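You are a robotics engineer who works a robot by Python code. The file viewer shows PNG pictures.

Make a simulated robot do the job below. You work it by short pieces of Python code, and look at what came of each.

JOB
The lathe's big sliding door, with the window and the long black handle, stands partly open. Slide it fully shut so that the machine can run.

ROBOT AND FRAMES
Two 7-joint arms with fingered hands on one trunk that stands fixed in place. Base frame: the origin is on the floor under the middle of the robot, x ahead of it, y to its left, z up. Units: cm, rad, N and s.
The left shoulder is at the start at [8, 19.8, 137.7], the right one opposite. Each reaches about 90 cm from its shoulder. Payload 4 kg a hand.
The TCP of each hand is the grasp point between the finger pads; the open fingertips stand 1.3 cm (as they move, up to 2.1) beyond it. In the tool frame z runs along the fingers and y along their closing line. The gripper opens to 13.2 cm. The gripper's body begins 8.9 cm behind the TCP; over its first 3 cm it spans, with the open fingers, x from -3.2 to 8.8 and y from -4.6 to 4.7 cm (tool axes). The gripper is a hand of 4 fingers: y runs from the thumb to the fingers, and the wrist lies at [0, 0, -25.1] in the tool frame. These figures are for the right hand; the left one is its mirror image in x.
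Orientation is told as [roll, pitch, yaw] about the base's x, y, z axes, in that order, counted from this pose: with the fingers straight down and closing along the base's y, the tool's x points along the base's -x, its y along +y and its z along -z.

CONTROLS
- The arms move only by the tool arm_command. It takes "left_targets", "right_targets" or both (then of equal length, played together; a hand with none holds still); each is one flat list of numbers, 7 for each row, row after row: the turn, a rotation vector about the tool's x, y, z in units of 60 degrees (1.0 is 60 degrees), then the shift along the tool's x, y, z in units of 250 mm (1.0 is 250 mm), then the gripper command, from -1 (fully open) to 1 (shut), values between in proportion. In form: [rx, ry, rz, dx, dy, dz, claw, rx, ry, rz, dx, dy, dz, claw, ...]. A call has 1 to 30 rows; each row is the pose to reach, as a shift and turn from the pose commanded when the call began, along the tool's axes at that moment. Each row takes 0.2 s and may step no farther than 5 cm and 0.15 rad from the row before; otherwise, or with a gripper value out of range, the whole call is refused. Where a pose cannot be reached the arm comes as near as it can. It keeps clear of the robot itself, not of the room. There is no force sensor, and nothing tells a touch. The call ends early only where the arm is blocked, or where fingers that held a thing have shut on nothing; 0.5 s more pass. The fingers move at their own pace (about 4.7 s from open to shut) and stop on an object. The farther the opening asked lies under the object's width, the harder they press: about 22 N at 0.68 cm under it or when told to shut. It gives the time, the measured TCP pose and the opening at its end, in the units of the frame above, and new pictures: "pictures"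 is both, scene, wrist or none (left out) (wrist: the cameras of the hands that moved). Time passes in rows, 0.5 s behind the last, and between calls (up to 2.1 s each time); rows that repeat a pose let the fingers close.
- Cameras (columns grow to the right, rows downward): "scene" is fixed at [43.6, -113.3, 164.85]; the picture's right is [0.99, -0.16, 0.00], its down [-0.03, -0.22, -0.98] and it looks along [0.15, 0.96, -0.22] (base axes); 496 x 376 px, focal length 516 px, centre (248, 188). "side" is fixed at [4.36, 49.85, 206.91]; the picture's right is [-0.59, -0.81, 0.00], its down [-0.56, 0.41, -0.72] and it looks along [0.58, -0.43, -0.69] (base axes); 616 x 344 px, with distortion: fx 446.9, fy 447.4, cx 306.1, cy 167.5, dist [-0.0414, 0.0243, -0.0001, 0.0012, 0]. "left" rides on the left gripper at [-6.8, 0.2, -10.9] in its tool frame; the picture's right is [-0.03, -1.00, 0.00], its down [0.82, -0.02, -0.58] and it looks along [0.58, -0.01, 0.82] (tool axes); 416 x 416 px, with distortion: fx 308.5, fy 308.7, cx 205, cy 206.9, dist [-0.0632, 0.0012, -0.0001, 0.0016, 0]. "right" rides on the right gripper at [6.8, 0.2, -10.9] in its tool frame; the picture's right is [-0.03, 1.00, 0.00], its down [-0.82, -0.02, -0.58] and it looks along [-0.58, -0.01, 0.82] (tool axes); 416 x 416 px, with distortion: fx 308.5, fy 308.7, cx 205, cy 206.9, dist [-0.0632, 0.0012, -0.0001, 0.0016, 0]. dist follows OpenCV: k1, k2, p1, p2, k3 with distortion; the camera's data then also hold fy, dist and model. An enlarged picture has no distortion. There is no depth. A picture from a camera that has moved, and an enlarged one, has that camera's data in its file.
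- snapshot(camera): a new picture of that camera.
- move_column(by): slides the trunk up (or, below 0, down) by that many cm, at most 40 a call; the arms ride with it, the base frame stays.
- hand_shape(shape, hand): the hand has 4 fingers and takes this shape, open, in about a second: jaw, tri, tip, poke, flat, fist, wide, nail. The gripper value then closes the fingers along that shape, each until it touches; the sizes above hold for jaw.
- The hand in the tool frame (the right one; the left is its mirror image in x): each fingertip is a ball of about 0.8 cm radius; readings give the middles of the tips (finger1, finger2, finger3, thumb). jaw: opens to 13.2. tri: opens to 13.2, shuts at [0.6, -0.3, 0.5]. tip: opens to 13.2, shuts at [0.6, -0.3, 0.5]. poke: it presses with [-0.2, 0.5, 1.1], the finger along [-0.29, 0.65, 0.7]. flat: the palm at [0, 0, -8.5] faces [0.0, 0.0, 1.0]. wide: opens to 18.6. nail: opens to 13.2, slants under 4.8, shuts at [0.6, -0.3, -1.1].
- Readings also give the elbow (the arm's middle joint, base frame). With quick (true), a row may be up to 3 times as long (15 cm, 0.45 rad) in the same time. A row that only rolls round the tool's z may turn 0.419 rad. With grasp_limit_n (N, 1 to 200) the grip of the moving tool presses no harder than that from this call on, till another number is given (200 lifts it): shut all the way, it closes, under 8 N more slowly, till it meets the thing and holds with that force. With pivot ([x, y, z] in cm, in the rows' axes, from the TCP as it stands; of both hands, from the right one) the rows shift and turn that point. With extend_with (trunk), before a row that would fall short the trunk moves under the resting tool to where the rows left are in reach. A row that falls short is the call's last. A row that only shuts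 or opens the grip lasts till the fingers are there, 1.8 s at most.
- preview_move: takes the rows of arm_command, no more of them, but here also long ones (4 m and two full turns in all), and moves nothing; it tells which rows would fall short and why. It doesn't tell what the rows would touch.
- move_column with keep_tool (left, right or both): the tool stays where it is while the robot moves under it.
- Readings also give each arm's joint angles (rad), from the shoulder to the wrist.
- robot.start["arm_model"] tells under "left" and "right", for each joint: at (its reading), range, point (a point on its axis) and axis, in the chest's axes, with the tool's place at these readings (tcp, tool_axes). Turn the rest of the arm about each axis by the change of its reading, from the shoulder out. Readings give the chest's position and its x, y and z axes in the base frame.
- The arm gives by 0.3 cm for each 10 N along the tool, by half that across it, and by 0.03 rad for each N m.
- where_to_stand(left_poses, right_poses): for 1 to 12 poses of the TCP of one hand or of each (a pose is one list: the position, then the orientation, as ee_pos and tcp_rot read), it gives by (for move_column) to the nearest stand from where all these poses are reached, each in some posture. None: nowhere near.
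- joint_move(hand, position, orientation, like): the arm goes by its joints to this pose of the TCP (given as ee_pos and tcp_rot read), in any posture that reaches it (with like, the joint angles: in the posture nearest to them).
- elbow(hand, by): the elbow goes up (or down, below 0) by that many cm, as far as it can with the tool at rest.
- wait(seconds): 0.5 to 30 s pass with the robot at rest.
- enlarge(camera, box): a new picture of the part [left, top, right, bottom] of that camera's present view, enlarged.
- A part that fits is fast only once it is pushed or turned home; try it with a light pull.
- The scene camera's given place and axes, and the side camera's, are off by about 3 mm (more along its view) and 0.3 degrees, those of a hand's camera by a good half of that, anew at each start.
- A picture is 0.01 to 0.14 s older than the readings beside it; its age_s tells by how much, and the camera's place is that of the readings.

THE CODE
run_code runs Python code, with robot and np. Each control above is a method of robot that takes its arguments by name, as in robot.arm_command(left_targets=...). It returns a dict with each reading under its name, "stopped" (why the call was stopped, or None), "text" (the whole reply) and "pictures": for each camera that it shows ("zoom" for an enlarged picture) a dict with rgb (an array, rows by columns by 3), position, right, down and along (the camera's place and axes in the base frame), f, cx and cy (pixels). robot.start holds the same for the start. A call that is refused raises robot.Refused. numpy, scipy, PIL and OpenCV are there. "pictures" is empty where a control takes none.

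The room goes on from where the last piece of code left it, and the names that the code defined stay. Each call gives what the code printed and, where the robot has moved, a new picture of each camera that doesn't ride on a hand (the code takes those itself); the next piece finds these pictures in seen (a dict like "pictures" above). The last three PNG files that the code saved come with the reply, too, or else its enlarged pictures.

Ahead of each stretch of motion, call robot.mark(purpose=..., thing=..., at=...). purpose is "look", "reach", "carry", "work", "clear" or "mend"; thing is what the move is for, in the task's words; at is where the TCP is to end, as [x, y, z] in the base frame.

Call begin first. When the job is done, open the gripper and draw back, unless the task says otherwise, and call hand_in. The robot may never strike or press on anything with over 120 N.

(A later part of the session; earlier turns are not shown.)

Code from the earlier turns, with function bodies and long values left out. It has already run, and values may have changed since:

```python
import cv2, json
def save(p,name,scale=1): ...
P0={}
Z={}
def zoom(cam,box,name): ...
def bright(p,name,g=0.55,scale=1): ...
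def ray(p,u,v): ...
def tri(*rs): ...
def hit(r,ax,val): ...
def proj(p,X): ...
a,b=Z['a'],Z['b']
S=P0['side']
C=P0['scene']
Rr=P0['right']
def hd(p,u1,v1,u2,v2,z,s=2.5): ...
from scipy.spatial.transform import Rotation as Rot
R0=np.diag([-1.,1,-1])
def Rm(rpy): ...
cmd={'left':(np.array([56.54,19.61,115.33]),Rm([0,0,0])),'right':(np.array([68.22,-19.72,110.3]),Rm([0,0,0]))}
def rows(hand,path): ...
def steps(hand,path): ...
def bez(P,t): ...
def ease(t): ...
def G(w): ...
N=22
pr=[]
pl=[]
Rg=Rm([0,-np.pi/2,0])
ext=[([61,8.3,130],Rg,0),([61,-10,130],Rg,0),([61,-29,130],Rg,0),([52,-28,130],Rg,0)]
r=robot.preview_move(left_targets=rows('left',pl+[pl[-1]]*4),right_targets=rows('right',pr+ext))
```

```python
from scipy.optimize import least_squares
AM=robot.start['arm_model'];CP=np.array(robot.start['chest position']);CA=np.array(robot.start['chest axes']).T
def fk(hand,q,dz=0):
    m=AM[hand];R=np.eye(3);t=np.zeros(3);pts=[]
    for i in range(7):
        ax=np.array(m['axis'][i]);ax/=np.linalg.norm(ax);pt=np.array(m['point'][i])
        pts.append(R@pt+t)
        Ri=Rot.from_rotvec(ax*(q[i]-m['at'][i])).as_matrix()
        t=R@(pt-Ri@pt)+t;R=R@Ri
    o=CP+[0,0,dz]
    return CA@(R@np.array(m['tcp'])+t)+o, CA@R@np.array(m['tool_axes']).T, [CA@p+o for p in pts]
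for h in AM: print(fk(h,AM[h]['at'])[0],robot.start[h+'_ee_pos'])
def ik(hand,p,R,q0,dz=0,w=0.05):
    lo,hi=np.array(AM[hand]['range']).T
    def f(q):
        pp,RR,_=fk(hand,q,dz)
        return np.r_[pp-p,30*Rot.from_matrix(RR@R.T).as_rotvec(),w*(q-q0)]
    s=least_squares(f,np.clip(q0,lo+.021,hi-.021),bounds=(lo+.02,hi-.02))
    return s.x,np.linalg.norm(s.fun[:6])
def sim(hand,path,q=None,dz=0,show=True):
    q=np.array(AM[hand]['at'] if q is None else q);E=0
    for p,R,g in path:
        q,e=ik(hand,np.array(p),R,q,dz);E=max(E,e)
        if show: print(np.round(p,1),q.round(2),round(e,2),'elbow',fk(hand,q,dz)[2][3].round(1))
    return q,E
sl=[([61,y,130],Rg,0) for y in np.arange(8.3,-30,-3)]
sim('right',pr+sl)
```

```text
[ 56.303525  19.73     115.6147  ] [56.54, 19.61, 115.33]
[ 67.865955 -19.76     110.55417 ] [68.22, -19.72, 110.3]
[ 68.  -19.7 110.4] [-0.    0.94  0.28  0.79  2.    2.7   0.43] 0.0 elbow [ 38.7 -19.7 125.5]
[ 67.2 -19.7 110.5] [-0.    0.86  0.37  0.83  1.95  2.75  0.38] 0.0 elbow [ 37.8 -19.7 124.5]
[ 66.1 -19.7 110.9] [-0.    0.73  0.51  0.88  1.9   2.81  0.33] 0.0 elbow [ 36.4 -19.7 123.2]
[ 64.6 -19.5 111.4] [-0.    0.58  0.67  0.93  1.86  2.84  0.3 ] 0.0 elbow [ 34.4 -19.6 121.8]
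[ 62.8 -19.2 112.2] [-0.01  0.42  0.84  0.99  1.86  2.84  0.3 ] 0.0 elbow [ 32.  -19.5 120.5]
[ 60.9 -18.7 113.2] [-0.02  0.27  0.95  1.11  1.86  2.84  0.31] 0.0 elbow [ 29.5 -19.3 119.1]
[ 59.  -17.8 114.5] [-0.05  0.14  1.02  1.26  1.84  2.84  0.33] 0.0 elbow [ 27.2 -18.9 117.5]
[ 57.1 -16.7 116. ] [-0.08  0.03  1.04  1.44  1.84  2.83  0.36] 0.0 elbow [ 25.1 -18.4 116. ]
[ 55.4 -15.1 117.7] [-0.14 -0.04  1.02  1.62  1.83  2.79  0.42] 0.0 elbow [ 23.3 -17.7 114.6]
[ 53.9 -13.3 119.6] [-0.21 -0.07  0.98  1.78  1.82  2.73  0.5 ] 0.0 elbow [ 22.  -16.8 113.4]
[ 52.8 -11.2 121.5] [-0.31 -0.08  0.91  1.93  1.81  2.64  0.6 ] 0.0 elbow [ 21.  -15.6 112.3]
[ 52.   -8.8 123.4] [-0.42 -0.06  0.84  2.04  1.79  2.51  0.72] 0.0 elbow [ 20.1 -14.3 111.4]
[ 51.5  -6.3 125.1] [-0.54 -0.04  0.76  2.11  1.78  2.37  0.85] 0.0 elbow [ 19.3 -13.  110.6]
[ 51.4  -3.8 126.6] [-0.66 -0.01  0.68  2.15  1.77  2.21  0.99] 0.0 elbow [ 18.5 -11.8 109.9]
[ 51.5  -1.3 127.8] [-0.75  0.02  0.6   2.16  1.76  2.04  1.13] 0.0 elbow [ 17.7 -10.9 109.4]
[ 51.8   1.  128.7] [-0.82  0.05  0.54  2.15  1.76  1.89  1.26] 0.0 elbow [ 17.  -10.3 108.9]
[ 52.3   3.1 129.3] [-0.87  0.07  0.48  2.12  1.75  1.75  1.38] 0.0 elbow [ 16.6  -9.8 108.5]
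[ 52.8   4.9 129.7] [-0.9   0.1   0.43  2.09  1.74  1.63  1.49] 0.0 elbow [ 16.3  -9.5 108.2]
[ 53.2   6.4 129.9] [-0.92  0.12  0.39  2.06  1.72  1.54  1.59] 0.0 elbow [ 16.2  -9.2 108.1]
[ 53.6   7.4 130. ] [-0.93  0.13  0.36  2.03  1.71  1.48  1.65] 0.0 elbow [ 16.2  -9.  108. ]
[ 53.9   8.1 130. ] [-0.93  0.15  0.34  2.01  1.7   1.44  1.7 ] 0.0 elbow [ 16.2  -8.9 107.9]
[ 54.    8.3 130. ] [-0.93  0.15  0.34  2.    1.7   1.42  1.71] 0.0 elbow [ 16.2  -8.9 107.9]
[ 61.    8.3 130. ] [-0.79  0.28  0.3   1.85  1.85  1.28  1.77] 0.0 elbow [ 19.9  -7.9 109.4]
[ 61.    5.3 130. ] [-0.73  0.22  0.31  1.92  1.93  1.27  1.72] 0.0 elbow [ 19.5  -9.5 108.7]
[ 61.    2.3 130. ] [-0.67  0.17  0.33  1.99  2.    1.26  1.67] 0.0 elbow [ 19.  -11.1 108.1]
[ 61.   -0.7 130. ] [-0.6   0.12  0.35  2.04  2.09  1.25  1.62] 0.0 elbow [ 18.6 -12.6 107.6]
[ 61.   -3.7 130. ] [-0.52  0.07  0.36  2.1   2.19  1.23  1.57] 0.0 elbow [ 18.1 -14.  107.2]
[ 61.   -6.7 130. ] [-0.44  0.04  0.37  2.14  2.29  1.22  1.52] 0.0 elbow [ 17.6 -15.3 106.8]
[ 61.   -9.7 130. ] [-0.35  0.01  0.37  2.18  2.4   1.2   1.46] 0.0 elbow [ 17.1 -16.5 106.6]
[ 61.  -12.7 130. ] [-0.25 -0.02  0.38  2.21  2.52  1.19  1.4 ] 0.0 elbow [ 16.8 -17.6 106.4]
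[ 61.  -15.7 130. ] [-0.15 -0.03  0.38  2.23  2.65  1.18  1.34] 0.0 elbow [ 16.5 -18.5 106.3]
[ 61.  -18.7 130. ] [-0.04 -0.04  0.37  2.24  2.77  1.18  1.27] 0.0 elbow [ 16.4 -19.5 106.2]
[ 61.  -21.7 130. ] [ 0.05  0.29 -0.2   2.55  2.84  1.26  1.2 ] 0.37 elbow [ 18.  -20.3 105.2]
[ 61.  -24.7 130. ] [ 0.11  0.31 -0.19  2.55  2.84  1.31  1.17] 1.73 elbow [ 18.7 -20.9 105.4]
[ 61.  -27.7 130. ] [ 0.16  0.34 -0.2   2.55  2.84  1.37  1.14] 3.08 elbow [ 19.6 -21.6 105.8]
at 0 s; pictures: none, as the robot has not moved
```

```python
lo,hi=np.array(AM['right']['range']).T
def mk(z,tilt,yaw,N=22):
    Rg=Rm([0,-np.radians(90-tilt),np.radians(yaw)])
    g=np.array([59.8,8.3,z])+0.7*Rg[:,2];pre=g-6.5*Rg[:,2]
    pr=[]
    for i in range(1,N+1):
        s=ease(i/N)
        p=bez([cmd['right'][0],[54,-20,112],[48,-4,pre[2]-3],pre],s)
        pr.append((p,Rm([0,-np.radians(90-tilt)*(1-(1-s)**1.3),np.radians(yaw)*s]),G(13.2-6.2*min(1,i/14))))
    sl=[(g+[0,-d,0],Rg,0) for d in np.arange(0,39,3.8)]
    sl+=[(g+[0,-36,0]-9*Rg[:,2],Rg,0)]
    return pr,sl
for z in (126,132,138):
  for tilt in (10,20,30):
    for yaw in (0,-10):
        pr,sl=mk(z,tilt,yaw)
        q1,e1=sim('right',pr,show=False);q2,e2=sim('right',sl[:-1],q1,show=False);q3,e3=sim('right',sl[-1:],q2,show=False)
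        print(z,tilt,yaw,round(e1,2),round(e2,2),round(e3,2),q2.round(2),q3.round(2))
```

```text
126 10 0 0.0 2.75 2.1 [ 0.25  0.37 -0.21  2.53  2.84  1.61  1.  ] [ 0.29 -0.06  0.33  2.55  2.84  1.75  0.94]
126 10 -10 0.0 0.0 0.0 [0.2  0.03 0.31 2.25 2.77 1.41 1.15] [ 0.11 -0.19  0.39  2.52  2.61  1.58  1.13]
126 20 0 0.0 0.11 0.0 [ 0.33  0.47 -0.2   2.49  2.84  1.89  0.84] [0.37 0.2  0.26 2.55 2.7  2.24 0.72]
126 20 -10 0.0 0.0 0.0 [0.2  0.07 0.48 2.14 2.62 1.77 1.01] [ 0.12 -0.13  0.69  2.33  2.4   2.05  0.89]
126 30 0 0.0 0.0 0.0 [0.31 0.15 0.63 1.96 2.69 2.11 0.72] [ 0.34 -0.05  0.97  2.03  2.5   2.46  0.55]
126 30 -10 0.0 0.0 0.0 [0.2  0.09 0.69 1.94 2.46 2.08 0.86] [ 0.12 -0.14  1.06  2.    2.19  2.39  0.68]
132 10 0 0.0 1.16 0.22 [ 0.31  0.54 -0.21  2.54  2.84  1.82  0.92] [0.39 0.15 0.34 2.55 2.84 2.03 0.85]
132 10 -10 0.0 0.0 0.0 [0.2  0.13 0.45 2.2  2.67 1.66 1.06] [ 0.11 -0.08  0.62  2.42  2.47  1.91  0.97]
132 20 0 0.0 0.0 0.0 [0.33 0.22 0.58 2.05 2.78 2.01 0.81] [0.37 0.04 0.86 2.17 2.63 2.35 0.67]
132 20 -10 0.0 0.0 0.0 [0.2  0.15 0.67 2.02 2.51 1.98 0.91] [ 0.12 -0.08  0.99  2.13  2.25  2.29  0.74]
132 30 0 0.0 0.0 0.0 [0.31 0.2  0.85 1.79 2.59 2.28 0.65] [ 0.34 -0.02  1.27  1.77  2.39  2.6   0.46]
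132 30 -10 0.0 0.0 0.0 [0.2  0.15 0.92 1.77 2.36 2.24 0.76] [ 0.12 -0.11  1.36  1.74  2.09  2.53  0.57]
138 10 0 0.0 0.0 0.0 [0.34 0.44 0.31 2.24 2.84 1.96 0.88] [0.4  0.29 0.55 2.4  2.7  2.32 0.76]
138 10 -10 0.0 0.0 0.0 [0.2  0.23 0.62 2.08 2.57 1.87 0.97] [0.11 0.01 0.89 2.23 2.33 2.16 0.82]
138 20 0 0.0 0.0 0.0 [0.33 0.3  0.78 1.88 2.69 2.18 0.75] [0.37 0.1  1.14 1.92 2.52 2.52 0.58]
138 20 -10 0.0 0.0 0.0 [0.2  0.23 0.88 1.85 2.42 2.15 0.82] [ 0.12 -0.02  1.27  1.87  2.15  2.44  0.63]
138 30 0 0.0 0.0 0.0 [0.31 0.27 1.07 1.57 2.52 2.4  0.59] [0.34 0.05 1.53 1.47 2.33 2.68 0.4 ]
138 30 -10 0.0 0.0 0.0 [0.2  0.22 1.15 1.54 2.28 2.36 0.68] [ 0.12 -0.03  1.62  1.44  2.02  2.61  0.5 ]
at 0 s; pictures: none, as the robot has not moved
```

```python
pr,sl=mk(135,15,-10)
print(steps('right',pr))
q,e=sim('right',pr+sl)
r=robot.preview_move(left_targets=rows('left',pl+[pl[-1]]*5),right_targets=rows('right',pr+[sl[0],sl[4],sl[7],sl[-2],sl[-1]]));print(r['text'])
for (p,R,g),(p2,R2,_) in zip(pr,pl):
    pts=np.array([p+R@np.array([x,y,z]) for x in(-3.5,3.5) for y in(-8.2,8.2) for z in(1.3,-13.8)])
    w=p-25.1*R[:,2]
    print(p.round(1),'maxx',pts[:,0].max().round(1),'y',pts[:,1].min().round(1),pts[:,1].max().round(1),'bar',(np.hypot(pts[:,0]-59.8,pts[:,1]-8.3).min()-1.1).round(1),'wrist',w.round(1),'L',p2.round(1))
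```

```text
(np.float64(3.6769144214507574), 0.10278395739940271)
[ 68.  -19.7 110.3] [-0.    0.94  0.28  0.8   2.    2.69  0.43] 0.0 elbow [ 38.7 -19.7 125.5]
[ 67.4 -19.7 110.4] [-0.    0.86  0.36  0.84  1.96  2.74  0.39] 0.0 elbow [ 37.9 -19.7 124.4]
[ 66.3 -19.7 110.6] [-0.    0.74  0.48  0.9   1.91  2.79  0.35] 0.0 elbow [ 36.5 -19.7 122.9]
[ 65.  -19.5 111.1] [-0.01  0.61  0.6   0.98  1.87  2.83  0.32] 0.0 elbow [ 34.7 -19.6 121.3]
[ 63.4 -19.1 111.7] [-0.02  0.46  0.73  1.07  1.86  2.84  0.32] 0.0 elbow [ 32.5 -19.4 119.7]
[ 61.6 -18.5 112.8] [-0.03  0.32  0.84  1.19  1.84  2.84  0.34] 0.0 elbow [ 30.1 -19.1 118.2]
[ 59.8 -17.6 114.1] [-0.06  0.2   0.9   1.34  1.82  2.84  0.37] 0.0 elbow [ 27.9 -18.6 116.7]
[ 58.  -16.3 115.9] [-0.11  0.1   0.93  1.49  1.79  2.83  0.41] 0.0 elbow [ 26.  -17.9 115.5]
[ 56.3 -14.6 118. ] [-0.17  0.03  0.95  1.63  1.75  2.81  0.46] 0.0 elbow [ 24.4 -16.9 114.6]
[ 54.8 -12.6 120.4] [-0.26 -0.    0.95  1.75  1.7   2.77  0.52] 0.0 elbow [ 23.2 -15.7 114. ]
[ 53.6 -10.3 122.9] [-0.38 -0.01  0.95  1.83  1.63  2.71  0.59] 0.0 elbow [ 22.4 -14.1 113.8]
[ 52.7  -7.8 125.5] [-0.5   0.01  0.93  1.88  1.55  2.64  0.67] 0.0 elbow [ 22.  -12.2 113.8]
[ 52.1  -5.2 127.9] [-0.62  0.06  0.89  1.9   1.48  2.55  0.76] 0.0 elbow [ 21.6 -10.  114. ]
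[ 51.8  -2.6 130.1] [-0.73  0.12  0.85  1.9   1.44  2.44  0.85] 0.0 elbow [ 21.4  -7.9 114.4]
[ 5.18e+01 -1.00e-01  1.32e+02] [-0.82  0.18  0.8   1.87  1.41  2.34  0.95] 0.0 elbow [ 21.1  -5.9 114.8]
[ 52.1   2.3 133.5] [-0.88  0.24  0.75  1.83  1.4   2.24  1.04] 0.0 elbow [ 20.9  -4.3 115.3]
[ 52.5   4.3 134.6] [-0.92  0.3   0.71  1.79  1.39  2.16  1.12] 0.0 elbow [ 20.8  -3.  115.7]
[ 53.    6.1 135.5] [-0.95  0.35  0.67  1.75  1.39  2.1   1.2 ] 0.0 elbow [ 20.9  -2.  116.1]
[ 53.5   7.5 136. ] [-0.97  0.39  0.64  1.71  1.39  2.05  1.25] 0.0 elbow [ 20.9  -1.2 116.5]
[ 53.9   8.5 136.3] [-0.97  0.41  0.62  1.68  1.39  2.02  1.29] 0.0 elbow [ 21.   -0.7 116.8]
[ 54.2   9.1 136.5] [-0.98  0.43  0.61  1.65  1.39  2.    1.31] 0.0 elbow [ 21.1  -0.4 117. ]
[ 54.3   9.3 136.5] [-0.98  0.44  0.6   1.65  1.39  2.    1.32] 0.0 elbow [ 21.2  -0.3 117.1]
[ 60.5   8.2 134.8] [-0.85  0.49  0.52  1.58  1.58  1.86  1.44] 0.0 elbow [ 24.1  -1.7 117.1]
[ 60.5   4.4 134.8] [-0.78  0.42  0.56  1.68  1.63  1.87  1.37] 0.0 elbow [ 24.2  -3.7 116. ]
[ 60.5   0.6 134.8] [-0.71  0.35  0.6   1.76  1.69  1.88  1.3 ] 0.0 elbow [ 24.4  -5.7 115.1]
[ 60.5  -3.2 134.8] [-0.63  0.3   0.63  1.84  1.76  1.9   1.23] 0.0 elbow [ 24.6  -7.7 114.4]
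[ 60.5  -7.  134.8] [-0.54  0.25  0.65  1.9   1.84  1.91  1.18] 0.0 elbow [ 24.9  -9.8 113.8]
[ 60.5 -10.8 134.8] [-0.43  0.21  0.67  1.96  1.94  1.92  1.12] 0.0 elbow [ 25.1 -11.9 113.3]
[ 60.5 -14.6 134.8] [-0.32  0.18  0.68  2.    2.04  1.93  1.07] 0.0 elbow [ 25.3 -14.1 113. ]
[ 60.5 -18.4 134.8] [-0.19  0.17  0.68  2.04  2.16  1.94  1.03] 0.0 elbow [ 25.6 -16.4 112.7]
[ 60.5 -22.2 134.8] [-0.06  0.16  0.68  2.06  2.28  1.95  0.99] 0.0 elbow [ 25.7 -18.7 112.6]
[ 60.5 -26.  134.8] [0.07 0.17 0.66 2.06 2.41 1.94 0.96] 0.0 elbow [ 25.8 -21.  112.5]
[ 60.5 -29.8 134.8] [0.2  0.19 0.65 2.06 2.54 1.93 0.94] 0.0 elbow [ 25.8 -23.4 112.6]
[ 51.9 -26.3 137.1] [ 0.12 -0.04  0.94  2.18  2.29  2.23  0.78] 0.0 elbow [ 22.8 -21.5 113.4]
every row is in reach
left fingertips at the last pose, as now bent (base frame): [[49.5, 44.5, 112.0], [46.2, 43.2, 112.0], [51.7, 29.4, 112.0], [55.0, 30.8, 112.0]]
right fingertips at the last pose, as now bent (base frame): [[52.9, -19.1, 135.4], [53.8, -19.2, 138.9], [51.2, -33.8, 138.9], [50.3, -33.6, 135.4]]
[ 68.  -19.7 110.3] maxx 71.5 y -27.9 -11.5 bar 19.2 wrist [ 67.8 -19.7 135.4] L [ 56.5  19.8 115.3]
[ 67.4 -19.7 110.4] maxx 70.9 y -27.9 -11.5 bar 19.0 wrist [ 66.5 -19.7 135.5] L [ 56.4  20.5 115.2]
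[ 66.3 -19.7 110.6] maxx 70.0 y -27.9 -11.4 bar 18.7 wrist [ 64.4 -19.6 135.7] L [ 56.2  21.6 115. ]
[ 65.  -19.5 111.1] maxx 68.7 y -27.7 -11.2 bar 18.4 wrist [ 61.7 -19.4 135.9] L [ 55.9  23.1 114.8]
[ 63.4 -19.1 111.7] maxx 67.2 y -27.4 -10.8 bar 18.1 wrist [ 58.3 -19.  136.3] L [ 55.6  24.8 114.5]
[ 61.6 -18.5 112.8] maxx 65.6 y -26.8 -10.1 bar 17.4 wrist [ 54.5 -18.3 136.8] L [ 55.   26.7 114.2]
[ 59.8 -17.6 114.1] maxx 63.8 y -25.9 -9.0 bar 16.6 wrist [ 50.5 -17.2 137.5] L [ 54.4  28.6 113.8]
[ 58.  -16.3 115.9] maxx 62.1 y -24.6 -7.6 bar 15.6 wrist [ 46.5 -15.7 138.2] L [ 53.7  30.5 113.5]
[ 56.3 -14.6 118. ] maxx 60.4 y -23.0 -5.8 bar 13.9 wrist [ 42.6 -13.7 139.1] L [ 53.   32.3 113.2]
[ 54.8 -12.6 120.4] maxx 58.9 y -21.0 -3.6 bar 11.9 wrist [ 39.1 -11.4 140. ] L [ 52.3  33.9 112.9]
[ 53.6 -10.3 122.9] maxx 57.7 y -18.8 -1.1 bar 9.8 wrist [ 36.   -8.8 140.8] L [ 51.6  35.1 112.7]
[ 52.7  -7.8 125.5] maxx 56.7 y -16.3 1.6 bar 7.7 wrist [ 33.5  -5.9 141.6] L [ 51.1  36.1 112.5]
[ 52.1  -5.2 127.9] maxx 56.0 y -13.7 4.4 bar 5.7 wrist [ 31.6  -2.9 142.2] L [ 50.8  36.6 112.4]
[ 51.8  -2.6 130.1] maxx 55.7 y -11.1 7.2 bar 4.1 wrist [3.030e+01 1.000e-01 1.427e+02] L [ 50.7  36.8 112.3]
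[ 5.18e+01 -1.00e-01  1.32e+02] maxx 55.6 y -8.6 9.9 bar 3.1 wrist [ 29.5   2.9 143. ] L [ 50.7  36.8 112.3]
[ 52.1   2.3 133.5] maxx 55.8 y -6.2 12.4 bar 3.2 wrist [ 29.2   5.6 143.2] L [ 50.7  36.8 112.3]
[ 52.5   4.3 134.6] maxx 56.2 y -4.1 14.6 bar 4.1 wrist [ 29.2   7.9 143.2] L [ 50.7  36.8 112.3]
[ 53.    6.1 135.5] maxx 56.6 y -2.4 16.4 bar 5.3 wrist [ 29.4   9.9 143.1] L [ 50.7  36.8 112.3]
[ 53.5   7.5 136. ] maxx 57.1 y -1.0 17.9 bar 6.3 wrist [ 29.8  11.5 143. ] L [ 50.7  36.8 112.3]
[ 53.9   8.5 136.3] maxx 57.5 y 0.0 19.0 bar 7.1 wrist [ 30.1  12.6 143. ] L [ 50.7  36.8 112.3]
[ 54.2   9.1 136.5] maxx 57.7 y 0.6 19.6 bar 7.6 wrist [ 30.3  13.3 143. ] L [ 50.7  36.8 112.3]
[ 54.3   9.3 136.5] maxx 57.8 y 0.8 19.8 bar 7.8 wrist [ 30.4  13.5 143. ] L [ 50.7  36.8 112.3]
at 0 s; pictures: scene, side
```

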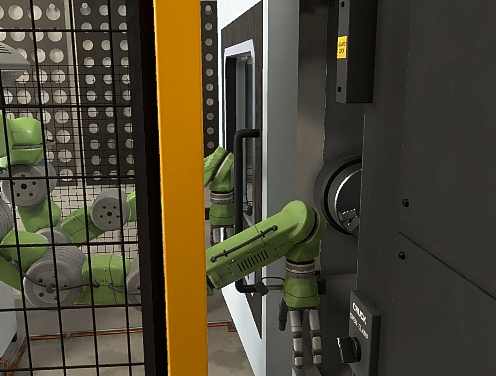

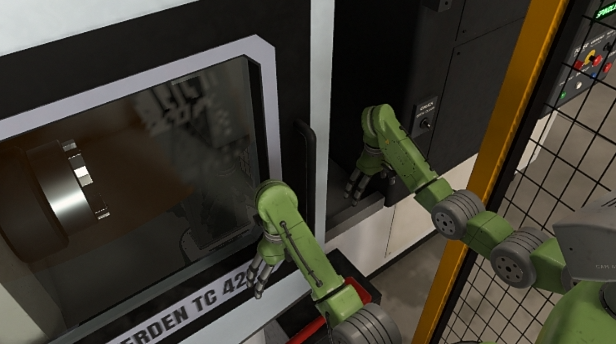

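```python
def go(right=None,left=None,**k):
    kw={}
    if right: kw['right_targets']=rows('right',right)
    if left: kw['left_targets']=rows('left',left)
    r=robot.arm_command(**kw,**k)
    if right: cmd['right']=(np.array(right[-1][0],float),right[-1][1])
    if left: cmd['left']=(np.array(left[-1][0],float),left[-1][1])
    print(r['text']);return r
robot.mark(purpose='reach',thing="the sliding door's long black handle",at=[60.5,8.2,134.8])
r=go(right=pr,left=pl,pictures='wrist')
W1=r['pictures']['right'];bright(W1,'a.png',0.55,2.5)
```

```text
clock: 5.3
left_ee_pos: [50.56, 37.05, 112.46]
left_tcp_rot: [-0.004, -0.003, 0.382]
left_gripper_width: 13.19
left_shape: jaw
left_fingertips: [[-1.82, 7.44, 0.49], [1.83, 7.35, 0.49], [1.85, -7.37, 0.49], [-1.79, -7.35, 0.43]]
left_joint angles: [0.384, 0.045, 1.686, 0.312, 1.927, 2.777, -2.789]
left_elbow: [23.49, 26.23, 127.36]
right_ee_pos: [54.18, 9.41, 136.53]
right_tcp_rot: [0.014, -1.31, -0.188]
right_gripper_width: 6.92
right_shape: jaw
right_fingertips: [[1.89, 4.24, 0.48], [-1.78, 4.33, 0.55], [-1.78, -4.22, 0.47], [1.8, -4.39, 0.48]]
right_joint angles: [-0.984, 0.464, 0.553, 1.693, 1.381, 2.016, 1.299]
right_elbow: [20.99, 0.29, 117.04]
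left joints allow a turn about the tool's z of: [0.175, -5.76]
right joints allow a turn about the tool's z of: [1.745, -4.712]
trunk travel left (down, up): [-78.6, 5.4]
chest position: [0.27, 0.16, 137.62]
chest axes: [[1.0, 0.0, -0.0022], [0.0, 1.0, -0.0016], [0.0022, 0.0016, 1.0]]
at 5 s; pictures: scene, side, a.png
```

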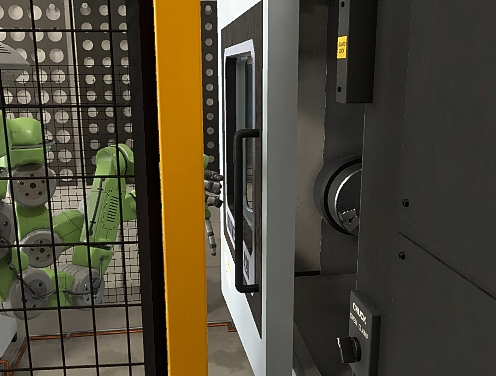

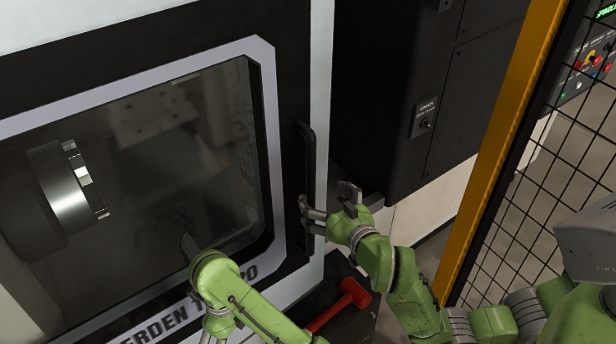

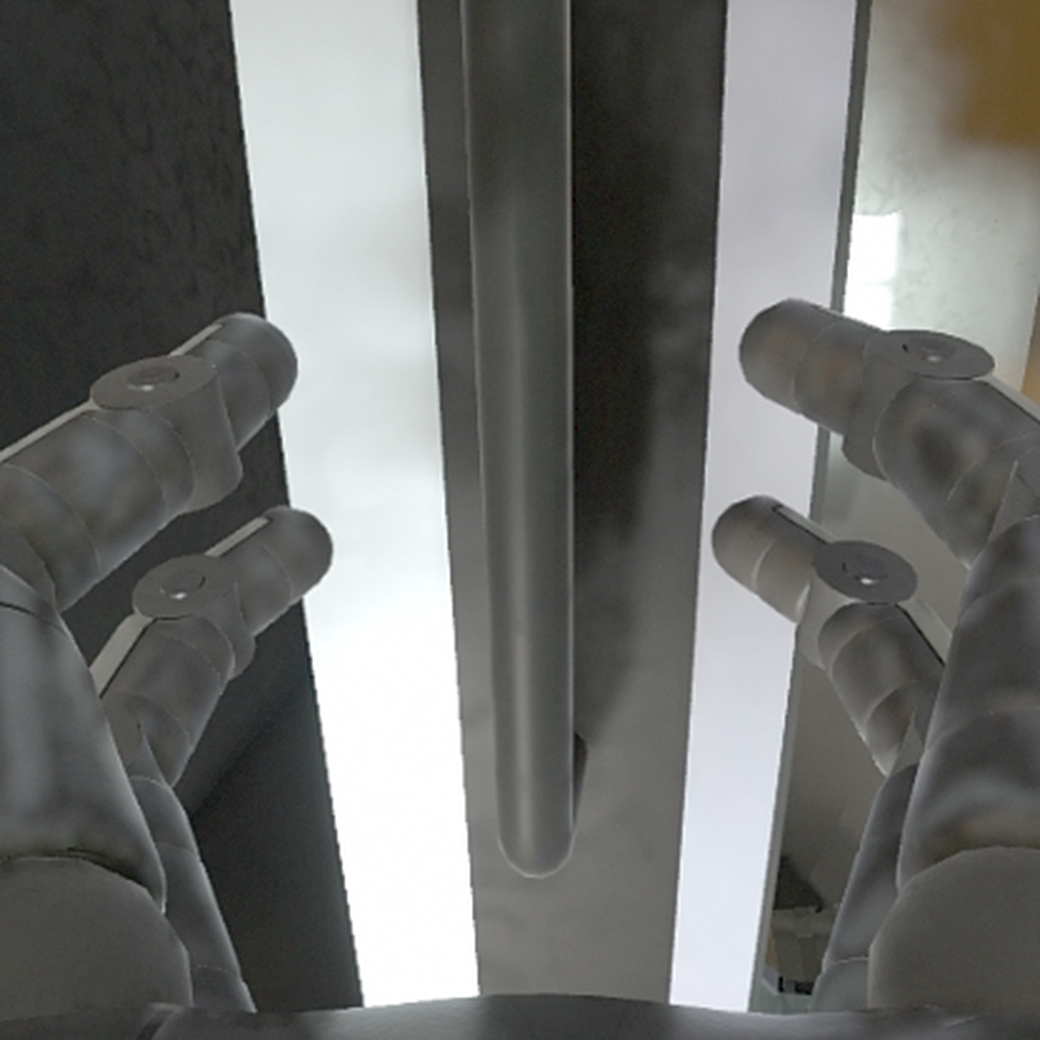

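```python
print([hit(ray(W1,u/2.5,v/2.5),0,59.8) for u,v in[(461,20),(571,20),(480,450),(574,450),(497,820),(574,820)]])
print('door edge',[hit(ray(W1,u/2.5,v/2.5),0,64.9) for u,v in[(229,0),(362,1000),(417,0),(479,990)]])
print('bend',tri(ray(W1,536/2.5,845/2.5),ray(a,396/2,103/2)),tri(ray(W1,536/2.5,845/2.5),ray(b,504/2,150/2)))
e=zoom('scene',[190,140,290,220],'e');bright(e,'a.png',0.6,2)
p,R=np.array(r['right_ee_pos']),Rm(r['right_tcp_rot'])
for t in r['right_fingertips']: print((p+R@np.array(t)).round(2),(proj(e,p+R@np.array(t))*2).round())
print('bar',proj(e,[59.8,8.3,136])*2)
bright(zoom('side',[280,100,460,280],'f'),'b.png',0.55,2)
```

```text
[array([ 59.8 ,   7.31, 128.42]), array([ 59.8 ,   9.59, 128.59]), array([ 59.8 ,   7.35, 137.66]), array([ 59.8 ,   9.64, 137.6 ]), array([ 59.8 ,   7.37, 148.93]), array([ 59.8 ,   9.66, 148.63])]
door edge [array([ 64.9 ,  -0.61, 126.07]), array([ 64.9 ,  -0.57, 165.13]), array([ 64.9 ,   4.9 , 126.59]), array([ 64.9 ,   5.02, 163.21])]
bend (array([ 60.3 ,   8.41, 149.65]), [0.41, 0.41]) (array([ 59.2 ,   8.51, 149.23]), [0.13, 0.13])
e (376, 496, 3) {'position': array([  43.6 , -113.3 ,  164.85]), 'right': array([ 0.9877, -0.1566,  0.    ]), 'down': array([-0.0346, -0.2185, -0.9752]), 'along': array([ 0.1527,  0.9632, -0.2213]), 'f': 2427.7, 'cx': 285.6, 'cy': 225.6, 'age_s': 0.026}
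[ 54.89  13.6  134.6 ] [247. 503.]
[ 55.91  13.5  138.12] [283. 374.]
[ 54.35   5.09 138.11] [255. 445.]
[ 53.42   5.09 134.65] [220. 580.]
bar [453.96823033 489.90958487]
f (346, 616, 3) {'position': array([  4.36,  49.85, 206.91]), 'right': array([-0.5919, -0.806 ,  0.    ]), 'down': array([-0.5564,  0.4085, -0.7236]), 'along': array([ 0.5832, -0.4283, -0.6903]), 'f': 856.9, 'cx': 184.7, 'cy': 129.8, 'age_s': 0.053}
at 5 s; pictures: a.png, b.png
```

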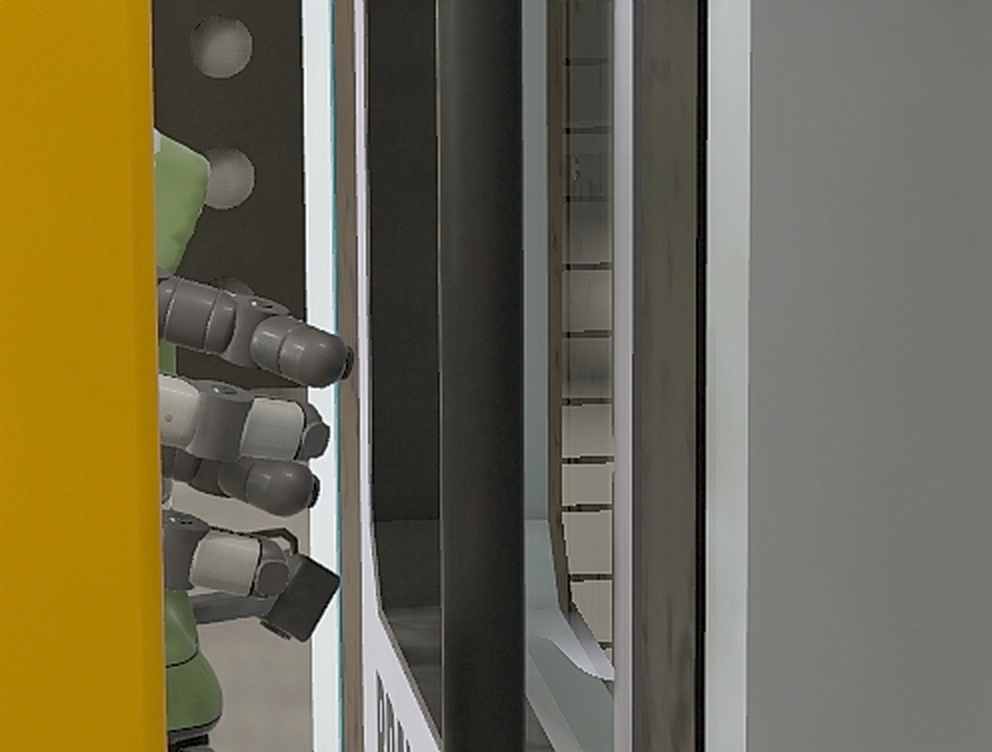

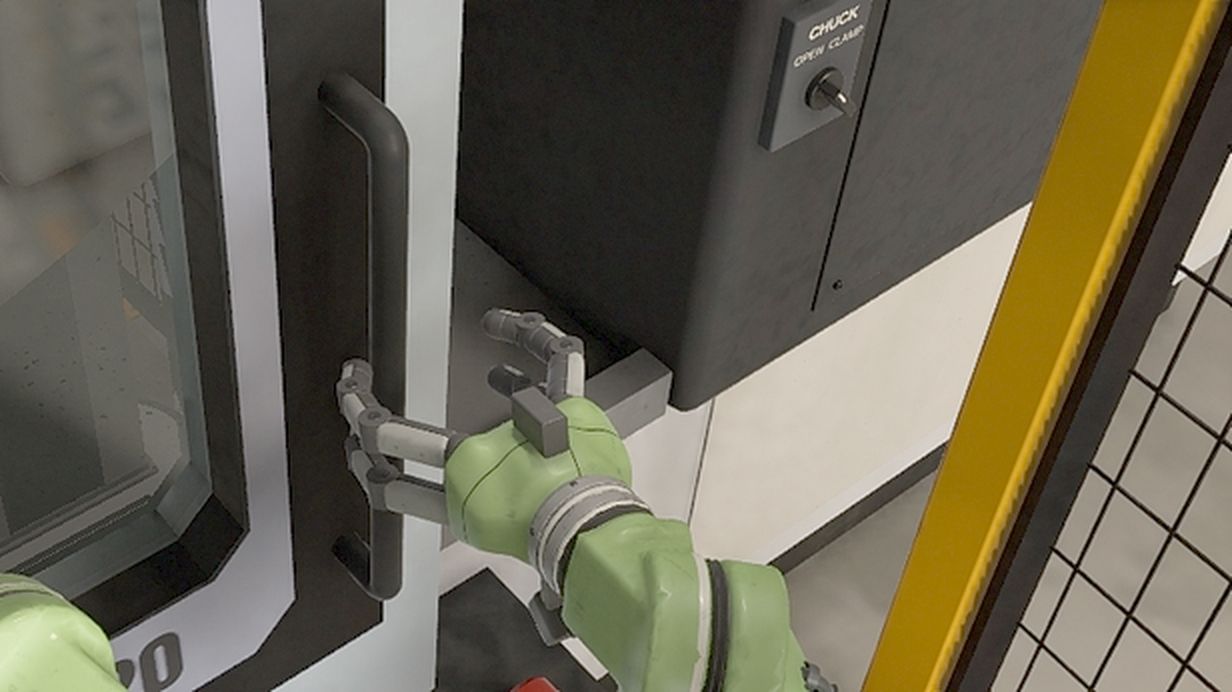

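```python
Rg=cmd['right'][1];p0=cmd['right'][0].copy()
g=np.array([59.65,8.48,135])+1.0*Rg[:,2]
robot.mark(purpose='reach',thing="the sliding door's long black handle",at=g.round(1).tolist())
path=[(p0+(g-p0)*ease(i/7),Rg,G(7-2.0*i/7)) for i in range(1,8)]+[(g,Rg,1)]
r=go(right=path,pictures='wrist')
bright(r['pictures']['right'],'a.png',0.55,2)
bright(zoom('side',[280,150,400,270],'f'),'b.png',0.55,2)
bright(zoom('scene',[190,140,290,220],'e'),'c.png',0.6,2)
```

```text
clock: 9.7
left_ee_pos: [50.8, 37.08, 112.6]
left_tcp_rot: [-0.004, -0.001, 0.382]
left_gripper_width: 13.19
left_shape: jaw
left_fingertips: [[-1.82, 7.44, 0.49], [1.83, 7.35, 0.49], [1.85, -7.37, 0.49], [-1.79, -7.35, 0.43]]
left_joint angles: [0.386, 0.04, 1.693, 0.312, 1.927, 2.777, -2.791]
left_elbow: [23.49, 26.23, 127.36]
right_ee_pos: [60.75, 8.41, 134.68]
right_tcp_rot: [0.012, -1.307, -0.188]
right_gripper_width: 1.09
right_shape: jaw
right_fingertips: [[1.81, 1.31, 0.41], [-1.82, 0.28, 0.3], [-1.82, -0.33, 0.34], [1.81, -1.47, 0.3]]
right_joint angles: [-0.85, 0.518, 0.473, 1.625, 1.574, 1.869, 1.426]
right_elbow: [24.3, -1.25, 117.24]
right joints allow a turn about the tool's z of: [1.571, -4.887]
trunk travel left (down, up): [-78.6, 5.4]
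chest position: [0.52, 0.27, 137.69]
chest axes: [[1.0, -0.0001, -0.0043], [0.0001, 1.0, -0.0015], [0.0043, 0.0015, 1.0]]
f (346, 616, 3) {'position': array([  4.36,  49.85, 206.91]), 'right': array([-0.5919, -0.806 ,  0.    ]), 'down': array([-0.5564,  0.4085, -0.7236]), 'along': array([ 0.5832, -0.4283, -0.6903]), 'f': 1288.3, 'cx': 210.0, 'cy': 50.3, 'age_s': 0.026}
e (376, 496, 3) {'position': array([  43.6 , -113.3 ,  164.85]), 'right': array([ 0.9877, -0.1566,  0.    ]), 'down': array([-0.0346, -0.2185, -0.9752]), 'along': array([ 0.1527,  0.9632, -0.2213]), 'f': 2427.7, 'cx': 285.6, 'cy': 225.6, 'age_s': 0.033}
at 10 s; pictures: scene, side, a.png, b.png, c.png
```

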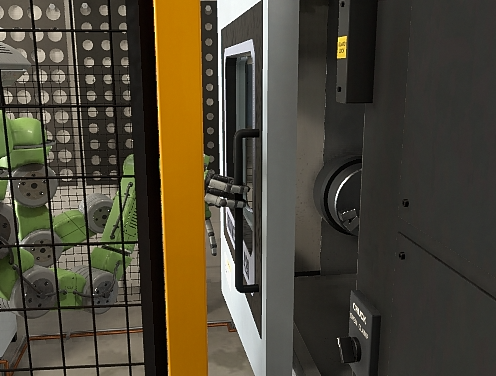

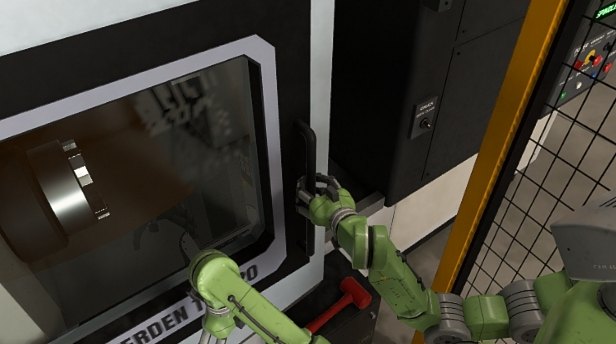

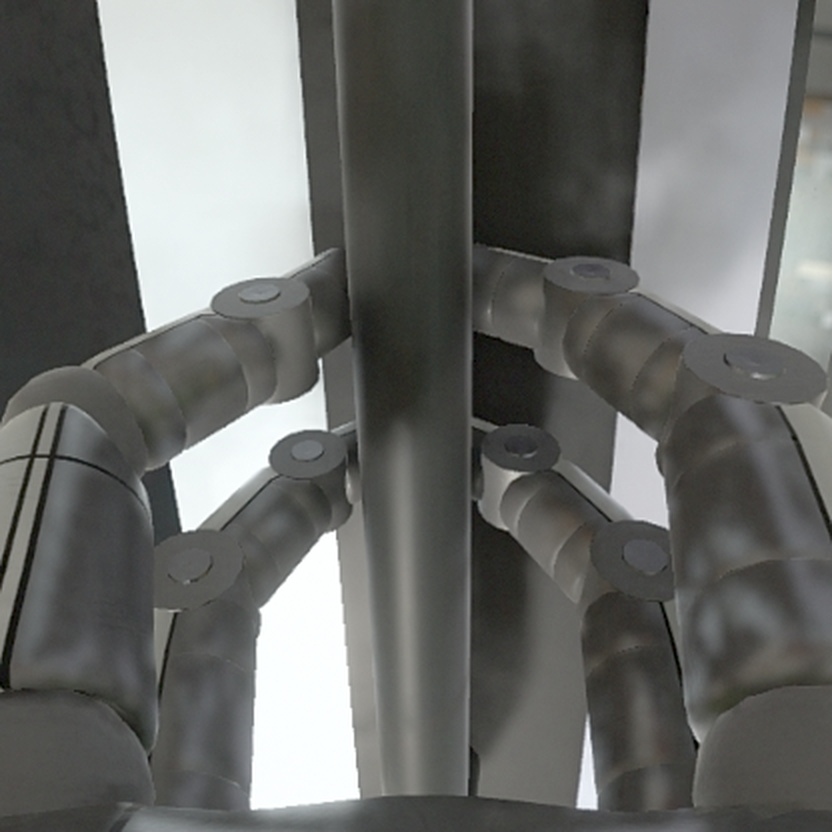

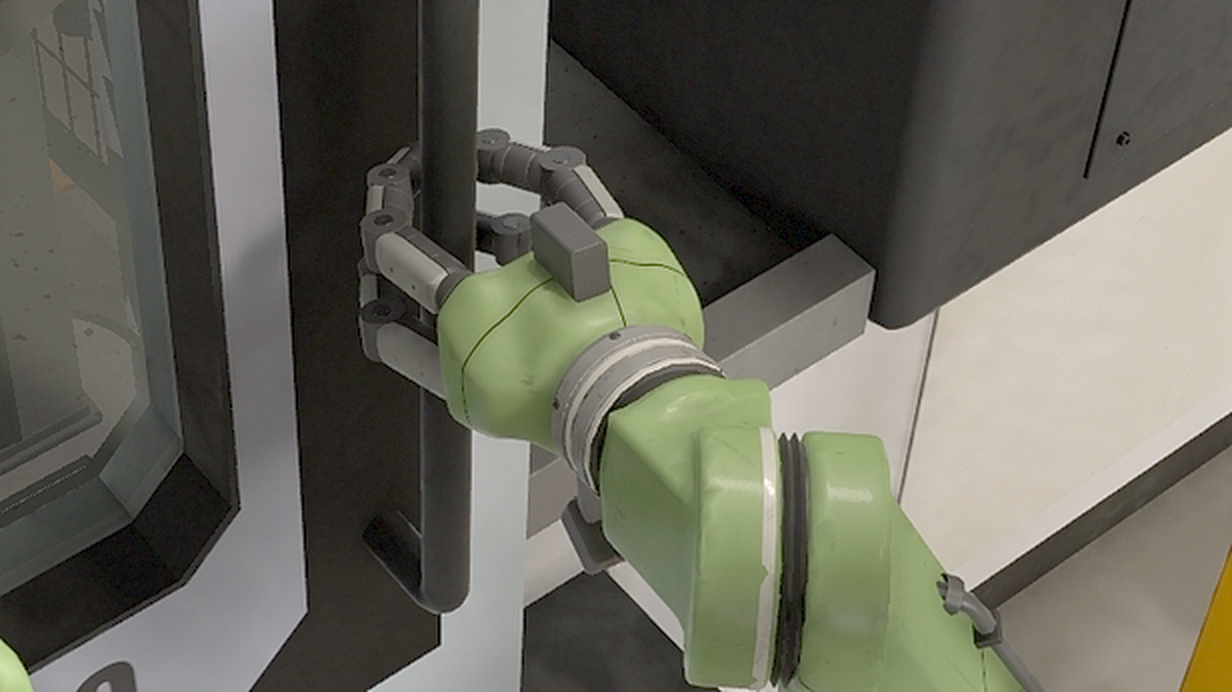

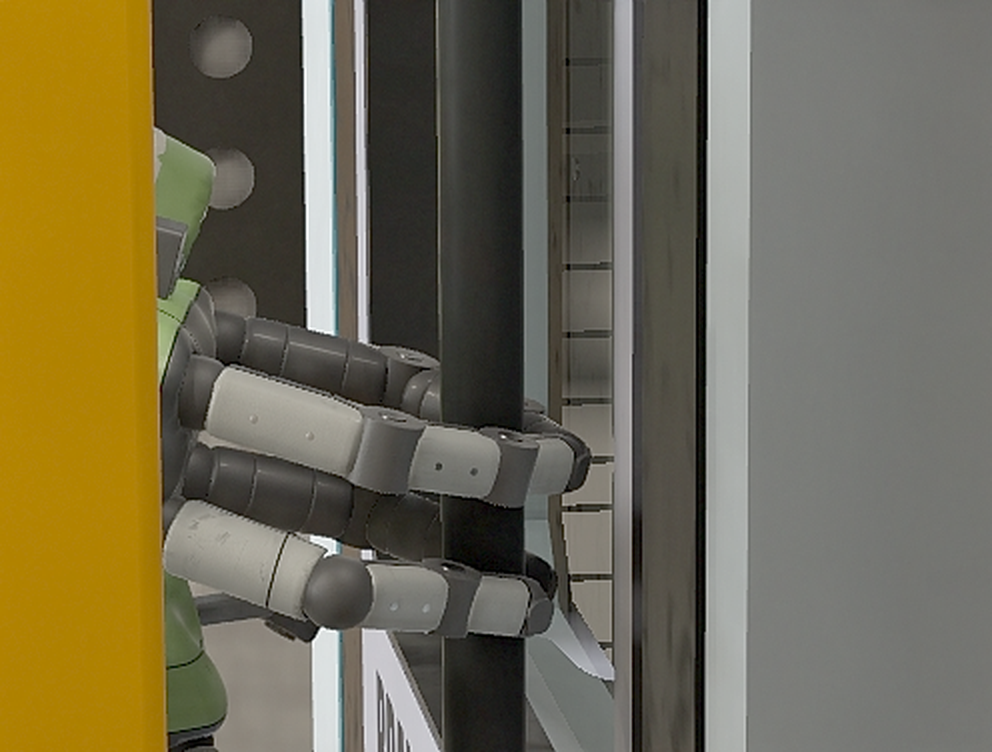

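```python
robot.mark(purpose='work',thing="the lathe's sliding door",at=[60.6,-27.3,134.7])
def trap(n,k=3):
    v=np.array([min(1,(i+1)/(k+1),(n-i)/(k+1)) for i in range(n)]);return np.cumsum(v)/v.sum()
p0=cmd['right'][0].copy()
r=go(right=[(p0+[0,-9*s,0],Rg,1) for s in trap(12)],pictures='wrist')
print(cmd['right'][0])
W=r['pictures']['right'];bright(W,'a.png',0.55,2)
bright(zoom('side',[280,100,460,280],'f'),'b.png',0.55,2)
```

```text
clock: 12.6
left_ee_pos: [50.91, 36.97, 112.42]
left_tcp_rot: [-0.004, 0.002, 0.382]
left_gripper_width: 13.19
left_shape: jaw
left_fingertips: [[-1.82, 7.44, 0.49], [1.83, 7.35, 0.49], [1.85, -7.37, 0.49], [-1.79, -7.35, 0.43]]
left_joint angles: [0.384, 0.035, 1.702, 0.307, 1.923, 2.78, -2.793]
left_elbow: [23.39, 25.91, 127.3]
right_ee_pos: [61.07, -0.24, 134.59]
right_tcp_rot: [0.022, -1.309, -0.2]
right_gripper_width: 0.9
right_shape: jaw
right_fingertips: [[1.85, 1.49, 0.46], [-1.8, 0.63, 0.34], [-1.82, -0.33, 0.34], [1.81, -0.36, 0.02]]
right_joint angles: [-0.688, 0.363, 0.555, 1.822, 1.709, 1.894, 1.276]
right_elbow: [24.54, -6.15, 115.04]
right joints allow a turn about the tool's z of: [1.745, -4.712]
trunk travel left (down, up): [-78.6, 5.4]
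chest position: [0.83, 0.4, 137.7]
chest axes: [[1.0, -0.0004, -0.0059], [0.0004, 1.0, -0.0033], [0.0059, 0.0033, 1.0]]
[ 60.60125124  -0.68773126 134.74118095]
f (346, 616, 3) {'position': array([  4.36,  49.85, 206.91]), 'right': array([-0.5919, -0.806 ,  0.    ]), 'down': array([-0.5564,  0.4085, -0.7236]), 'along': array([ 0.5832, -0.4283, -0.6903]), 'f': 856.9, 'cx': 184.7, 'cy': 129.8, 'age_s': 0.041}
at 13 s; pictures: scene, side, a.png, b.png
```

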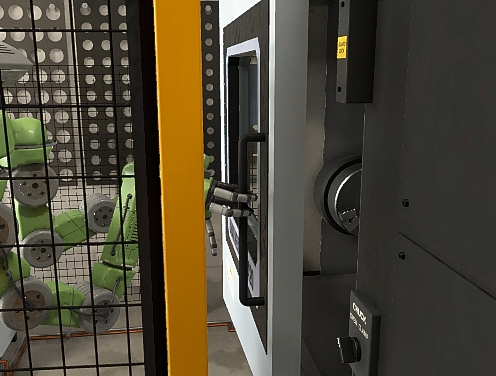

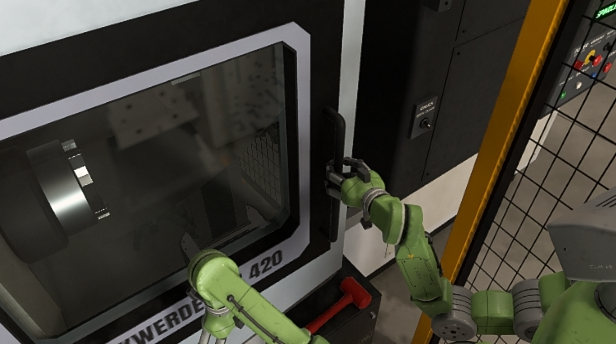

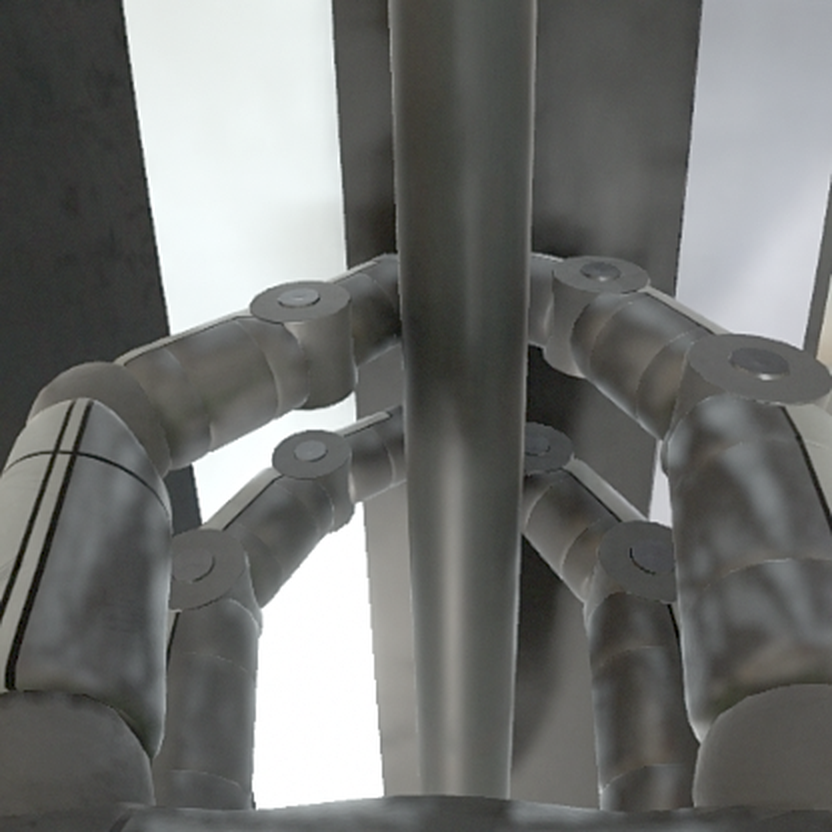

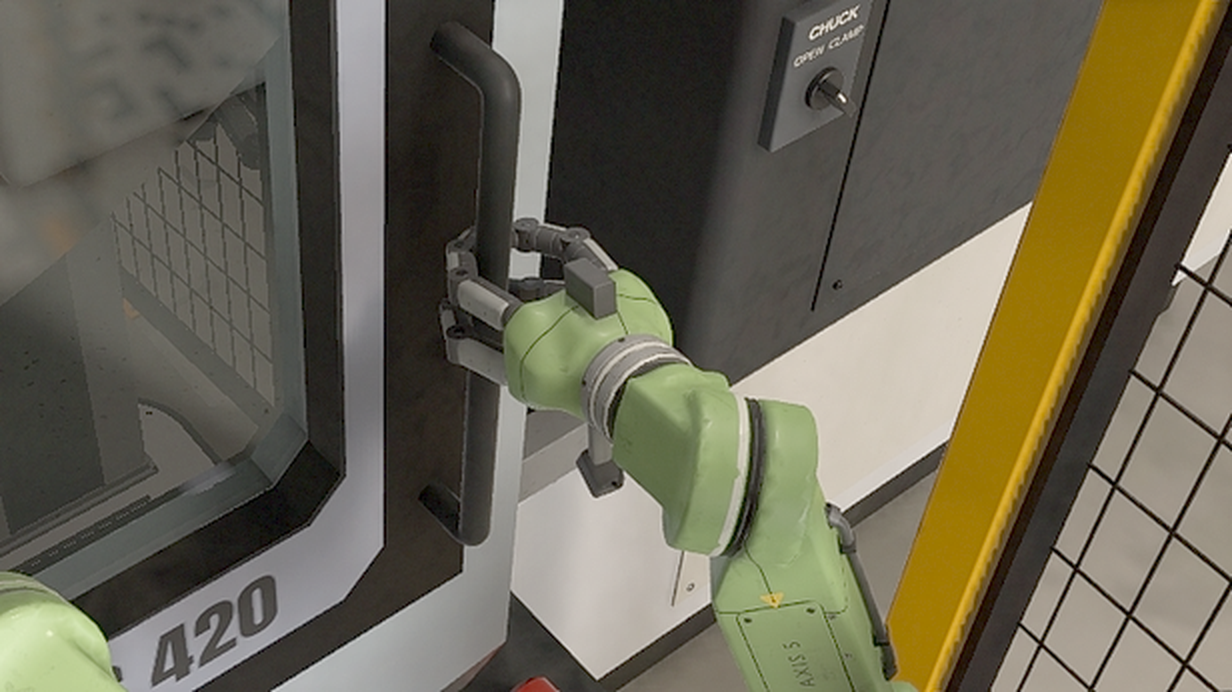

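```python
print('edge',hit(ray(W,122/2,0),0,64.75),'bar',hit(ray(W,464/2,200/2),0,59.65))
p0=cmd['right'][0].copy()
r=go(right=[(p0+[0,-24*s,0],Rg,1) for s in trap(22)],pictures='wrist')
print(cmd['right'][0])
W=r['pictures']['right'];bright(W,'a.png',0.55,2)
bright(zoom('side',[340,0,500,220],'f'),'b.png',0.55,2.5)
bright(zoom('scene',[260,0,420,200],'e'),'c.png',0.6,2)
```

```text
edge [ 64.75  -8.13 126.03] bar [ 59.65   0.91 131.06]
clock: 17.4
left_ee_pos: [50.95, 37.02, 112.37]
left_tcp_rot: [-0.004, 0.002, 0.382]
left_gripper_width: 13.19
left_shape: jaw
left_fingertips: [[-1.82, 7.44, 0.49], [1.83, 7.35, 0.49], [1.85, -7.37, 0.49], [-1.79, -7.35, 0.43]]
left_joint angles: [0.386, 0.035, 1.702, 0.309, 1.927, 2.779, -2.793]
left_elbow: [23.25, 26.07, 127.09]
right_ee_pos: [61.04, -24.23, 134.49]
right_tcp_rot: [0.01, -1.309, -0.186]
right_gripper_width: 0.87
right_shape: jaw
right_fingertips: [[1.77, 1.42, 0.45], [-1.8, 0.63, 0.34], [-1.82, -0.33, 0.34], [1.81, -0.36, 0.02]]
right_joint angles: [0.017, 0.192, 0.628, 2.094, 2.351, 1.957, 0.974]
right_elbow: [25.76, -20.13, 112.49]
right joints allow a turn about the tool's z of: [2.094, -4.189]
trunk travel left (down, up): [-78.6, 5.4]
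chest position: [0.86, 0.35, 137.68]
chest axes: [[1.0, -0.0001, -0.0066], [0.0001, 1.0, -0.0028], [0.0066, 0.0028, 1.0]]
[ 60.60125124 -24.68773126 134.74118095]
f (346, 616, 3) {'position': array([  4.36,  49.85, 206.91]), 'right': array([-0.5919, -0.806 ,  0.    ]), 'down': array([-0.5564,  0.4085, -0.7236]), 'along': array([ 0.5832, -0.4283, -0.6903]), 'f': 698.3, 'cx': 128.5, 'cy': 264.0, 'age_s': 0.037}
e (376, 496, 3) {'position': array([  43.6 , -113.3 ,  164.85]), 'right': array([ 0.9877, -0.1566,  0.    ]), 'down': array([-0.0346, -0.2185, -0.9752]), 'along': array([ 0.1527,  0.9632, -0.2213]), 'f': 971.1, 'cx': 75.0, 'cy': 353.4, 'age_s': 0.044}
at 17 s; pictures: scene, side, a.png, b.png, c.png
```

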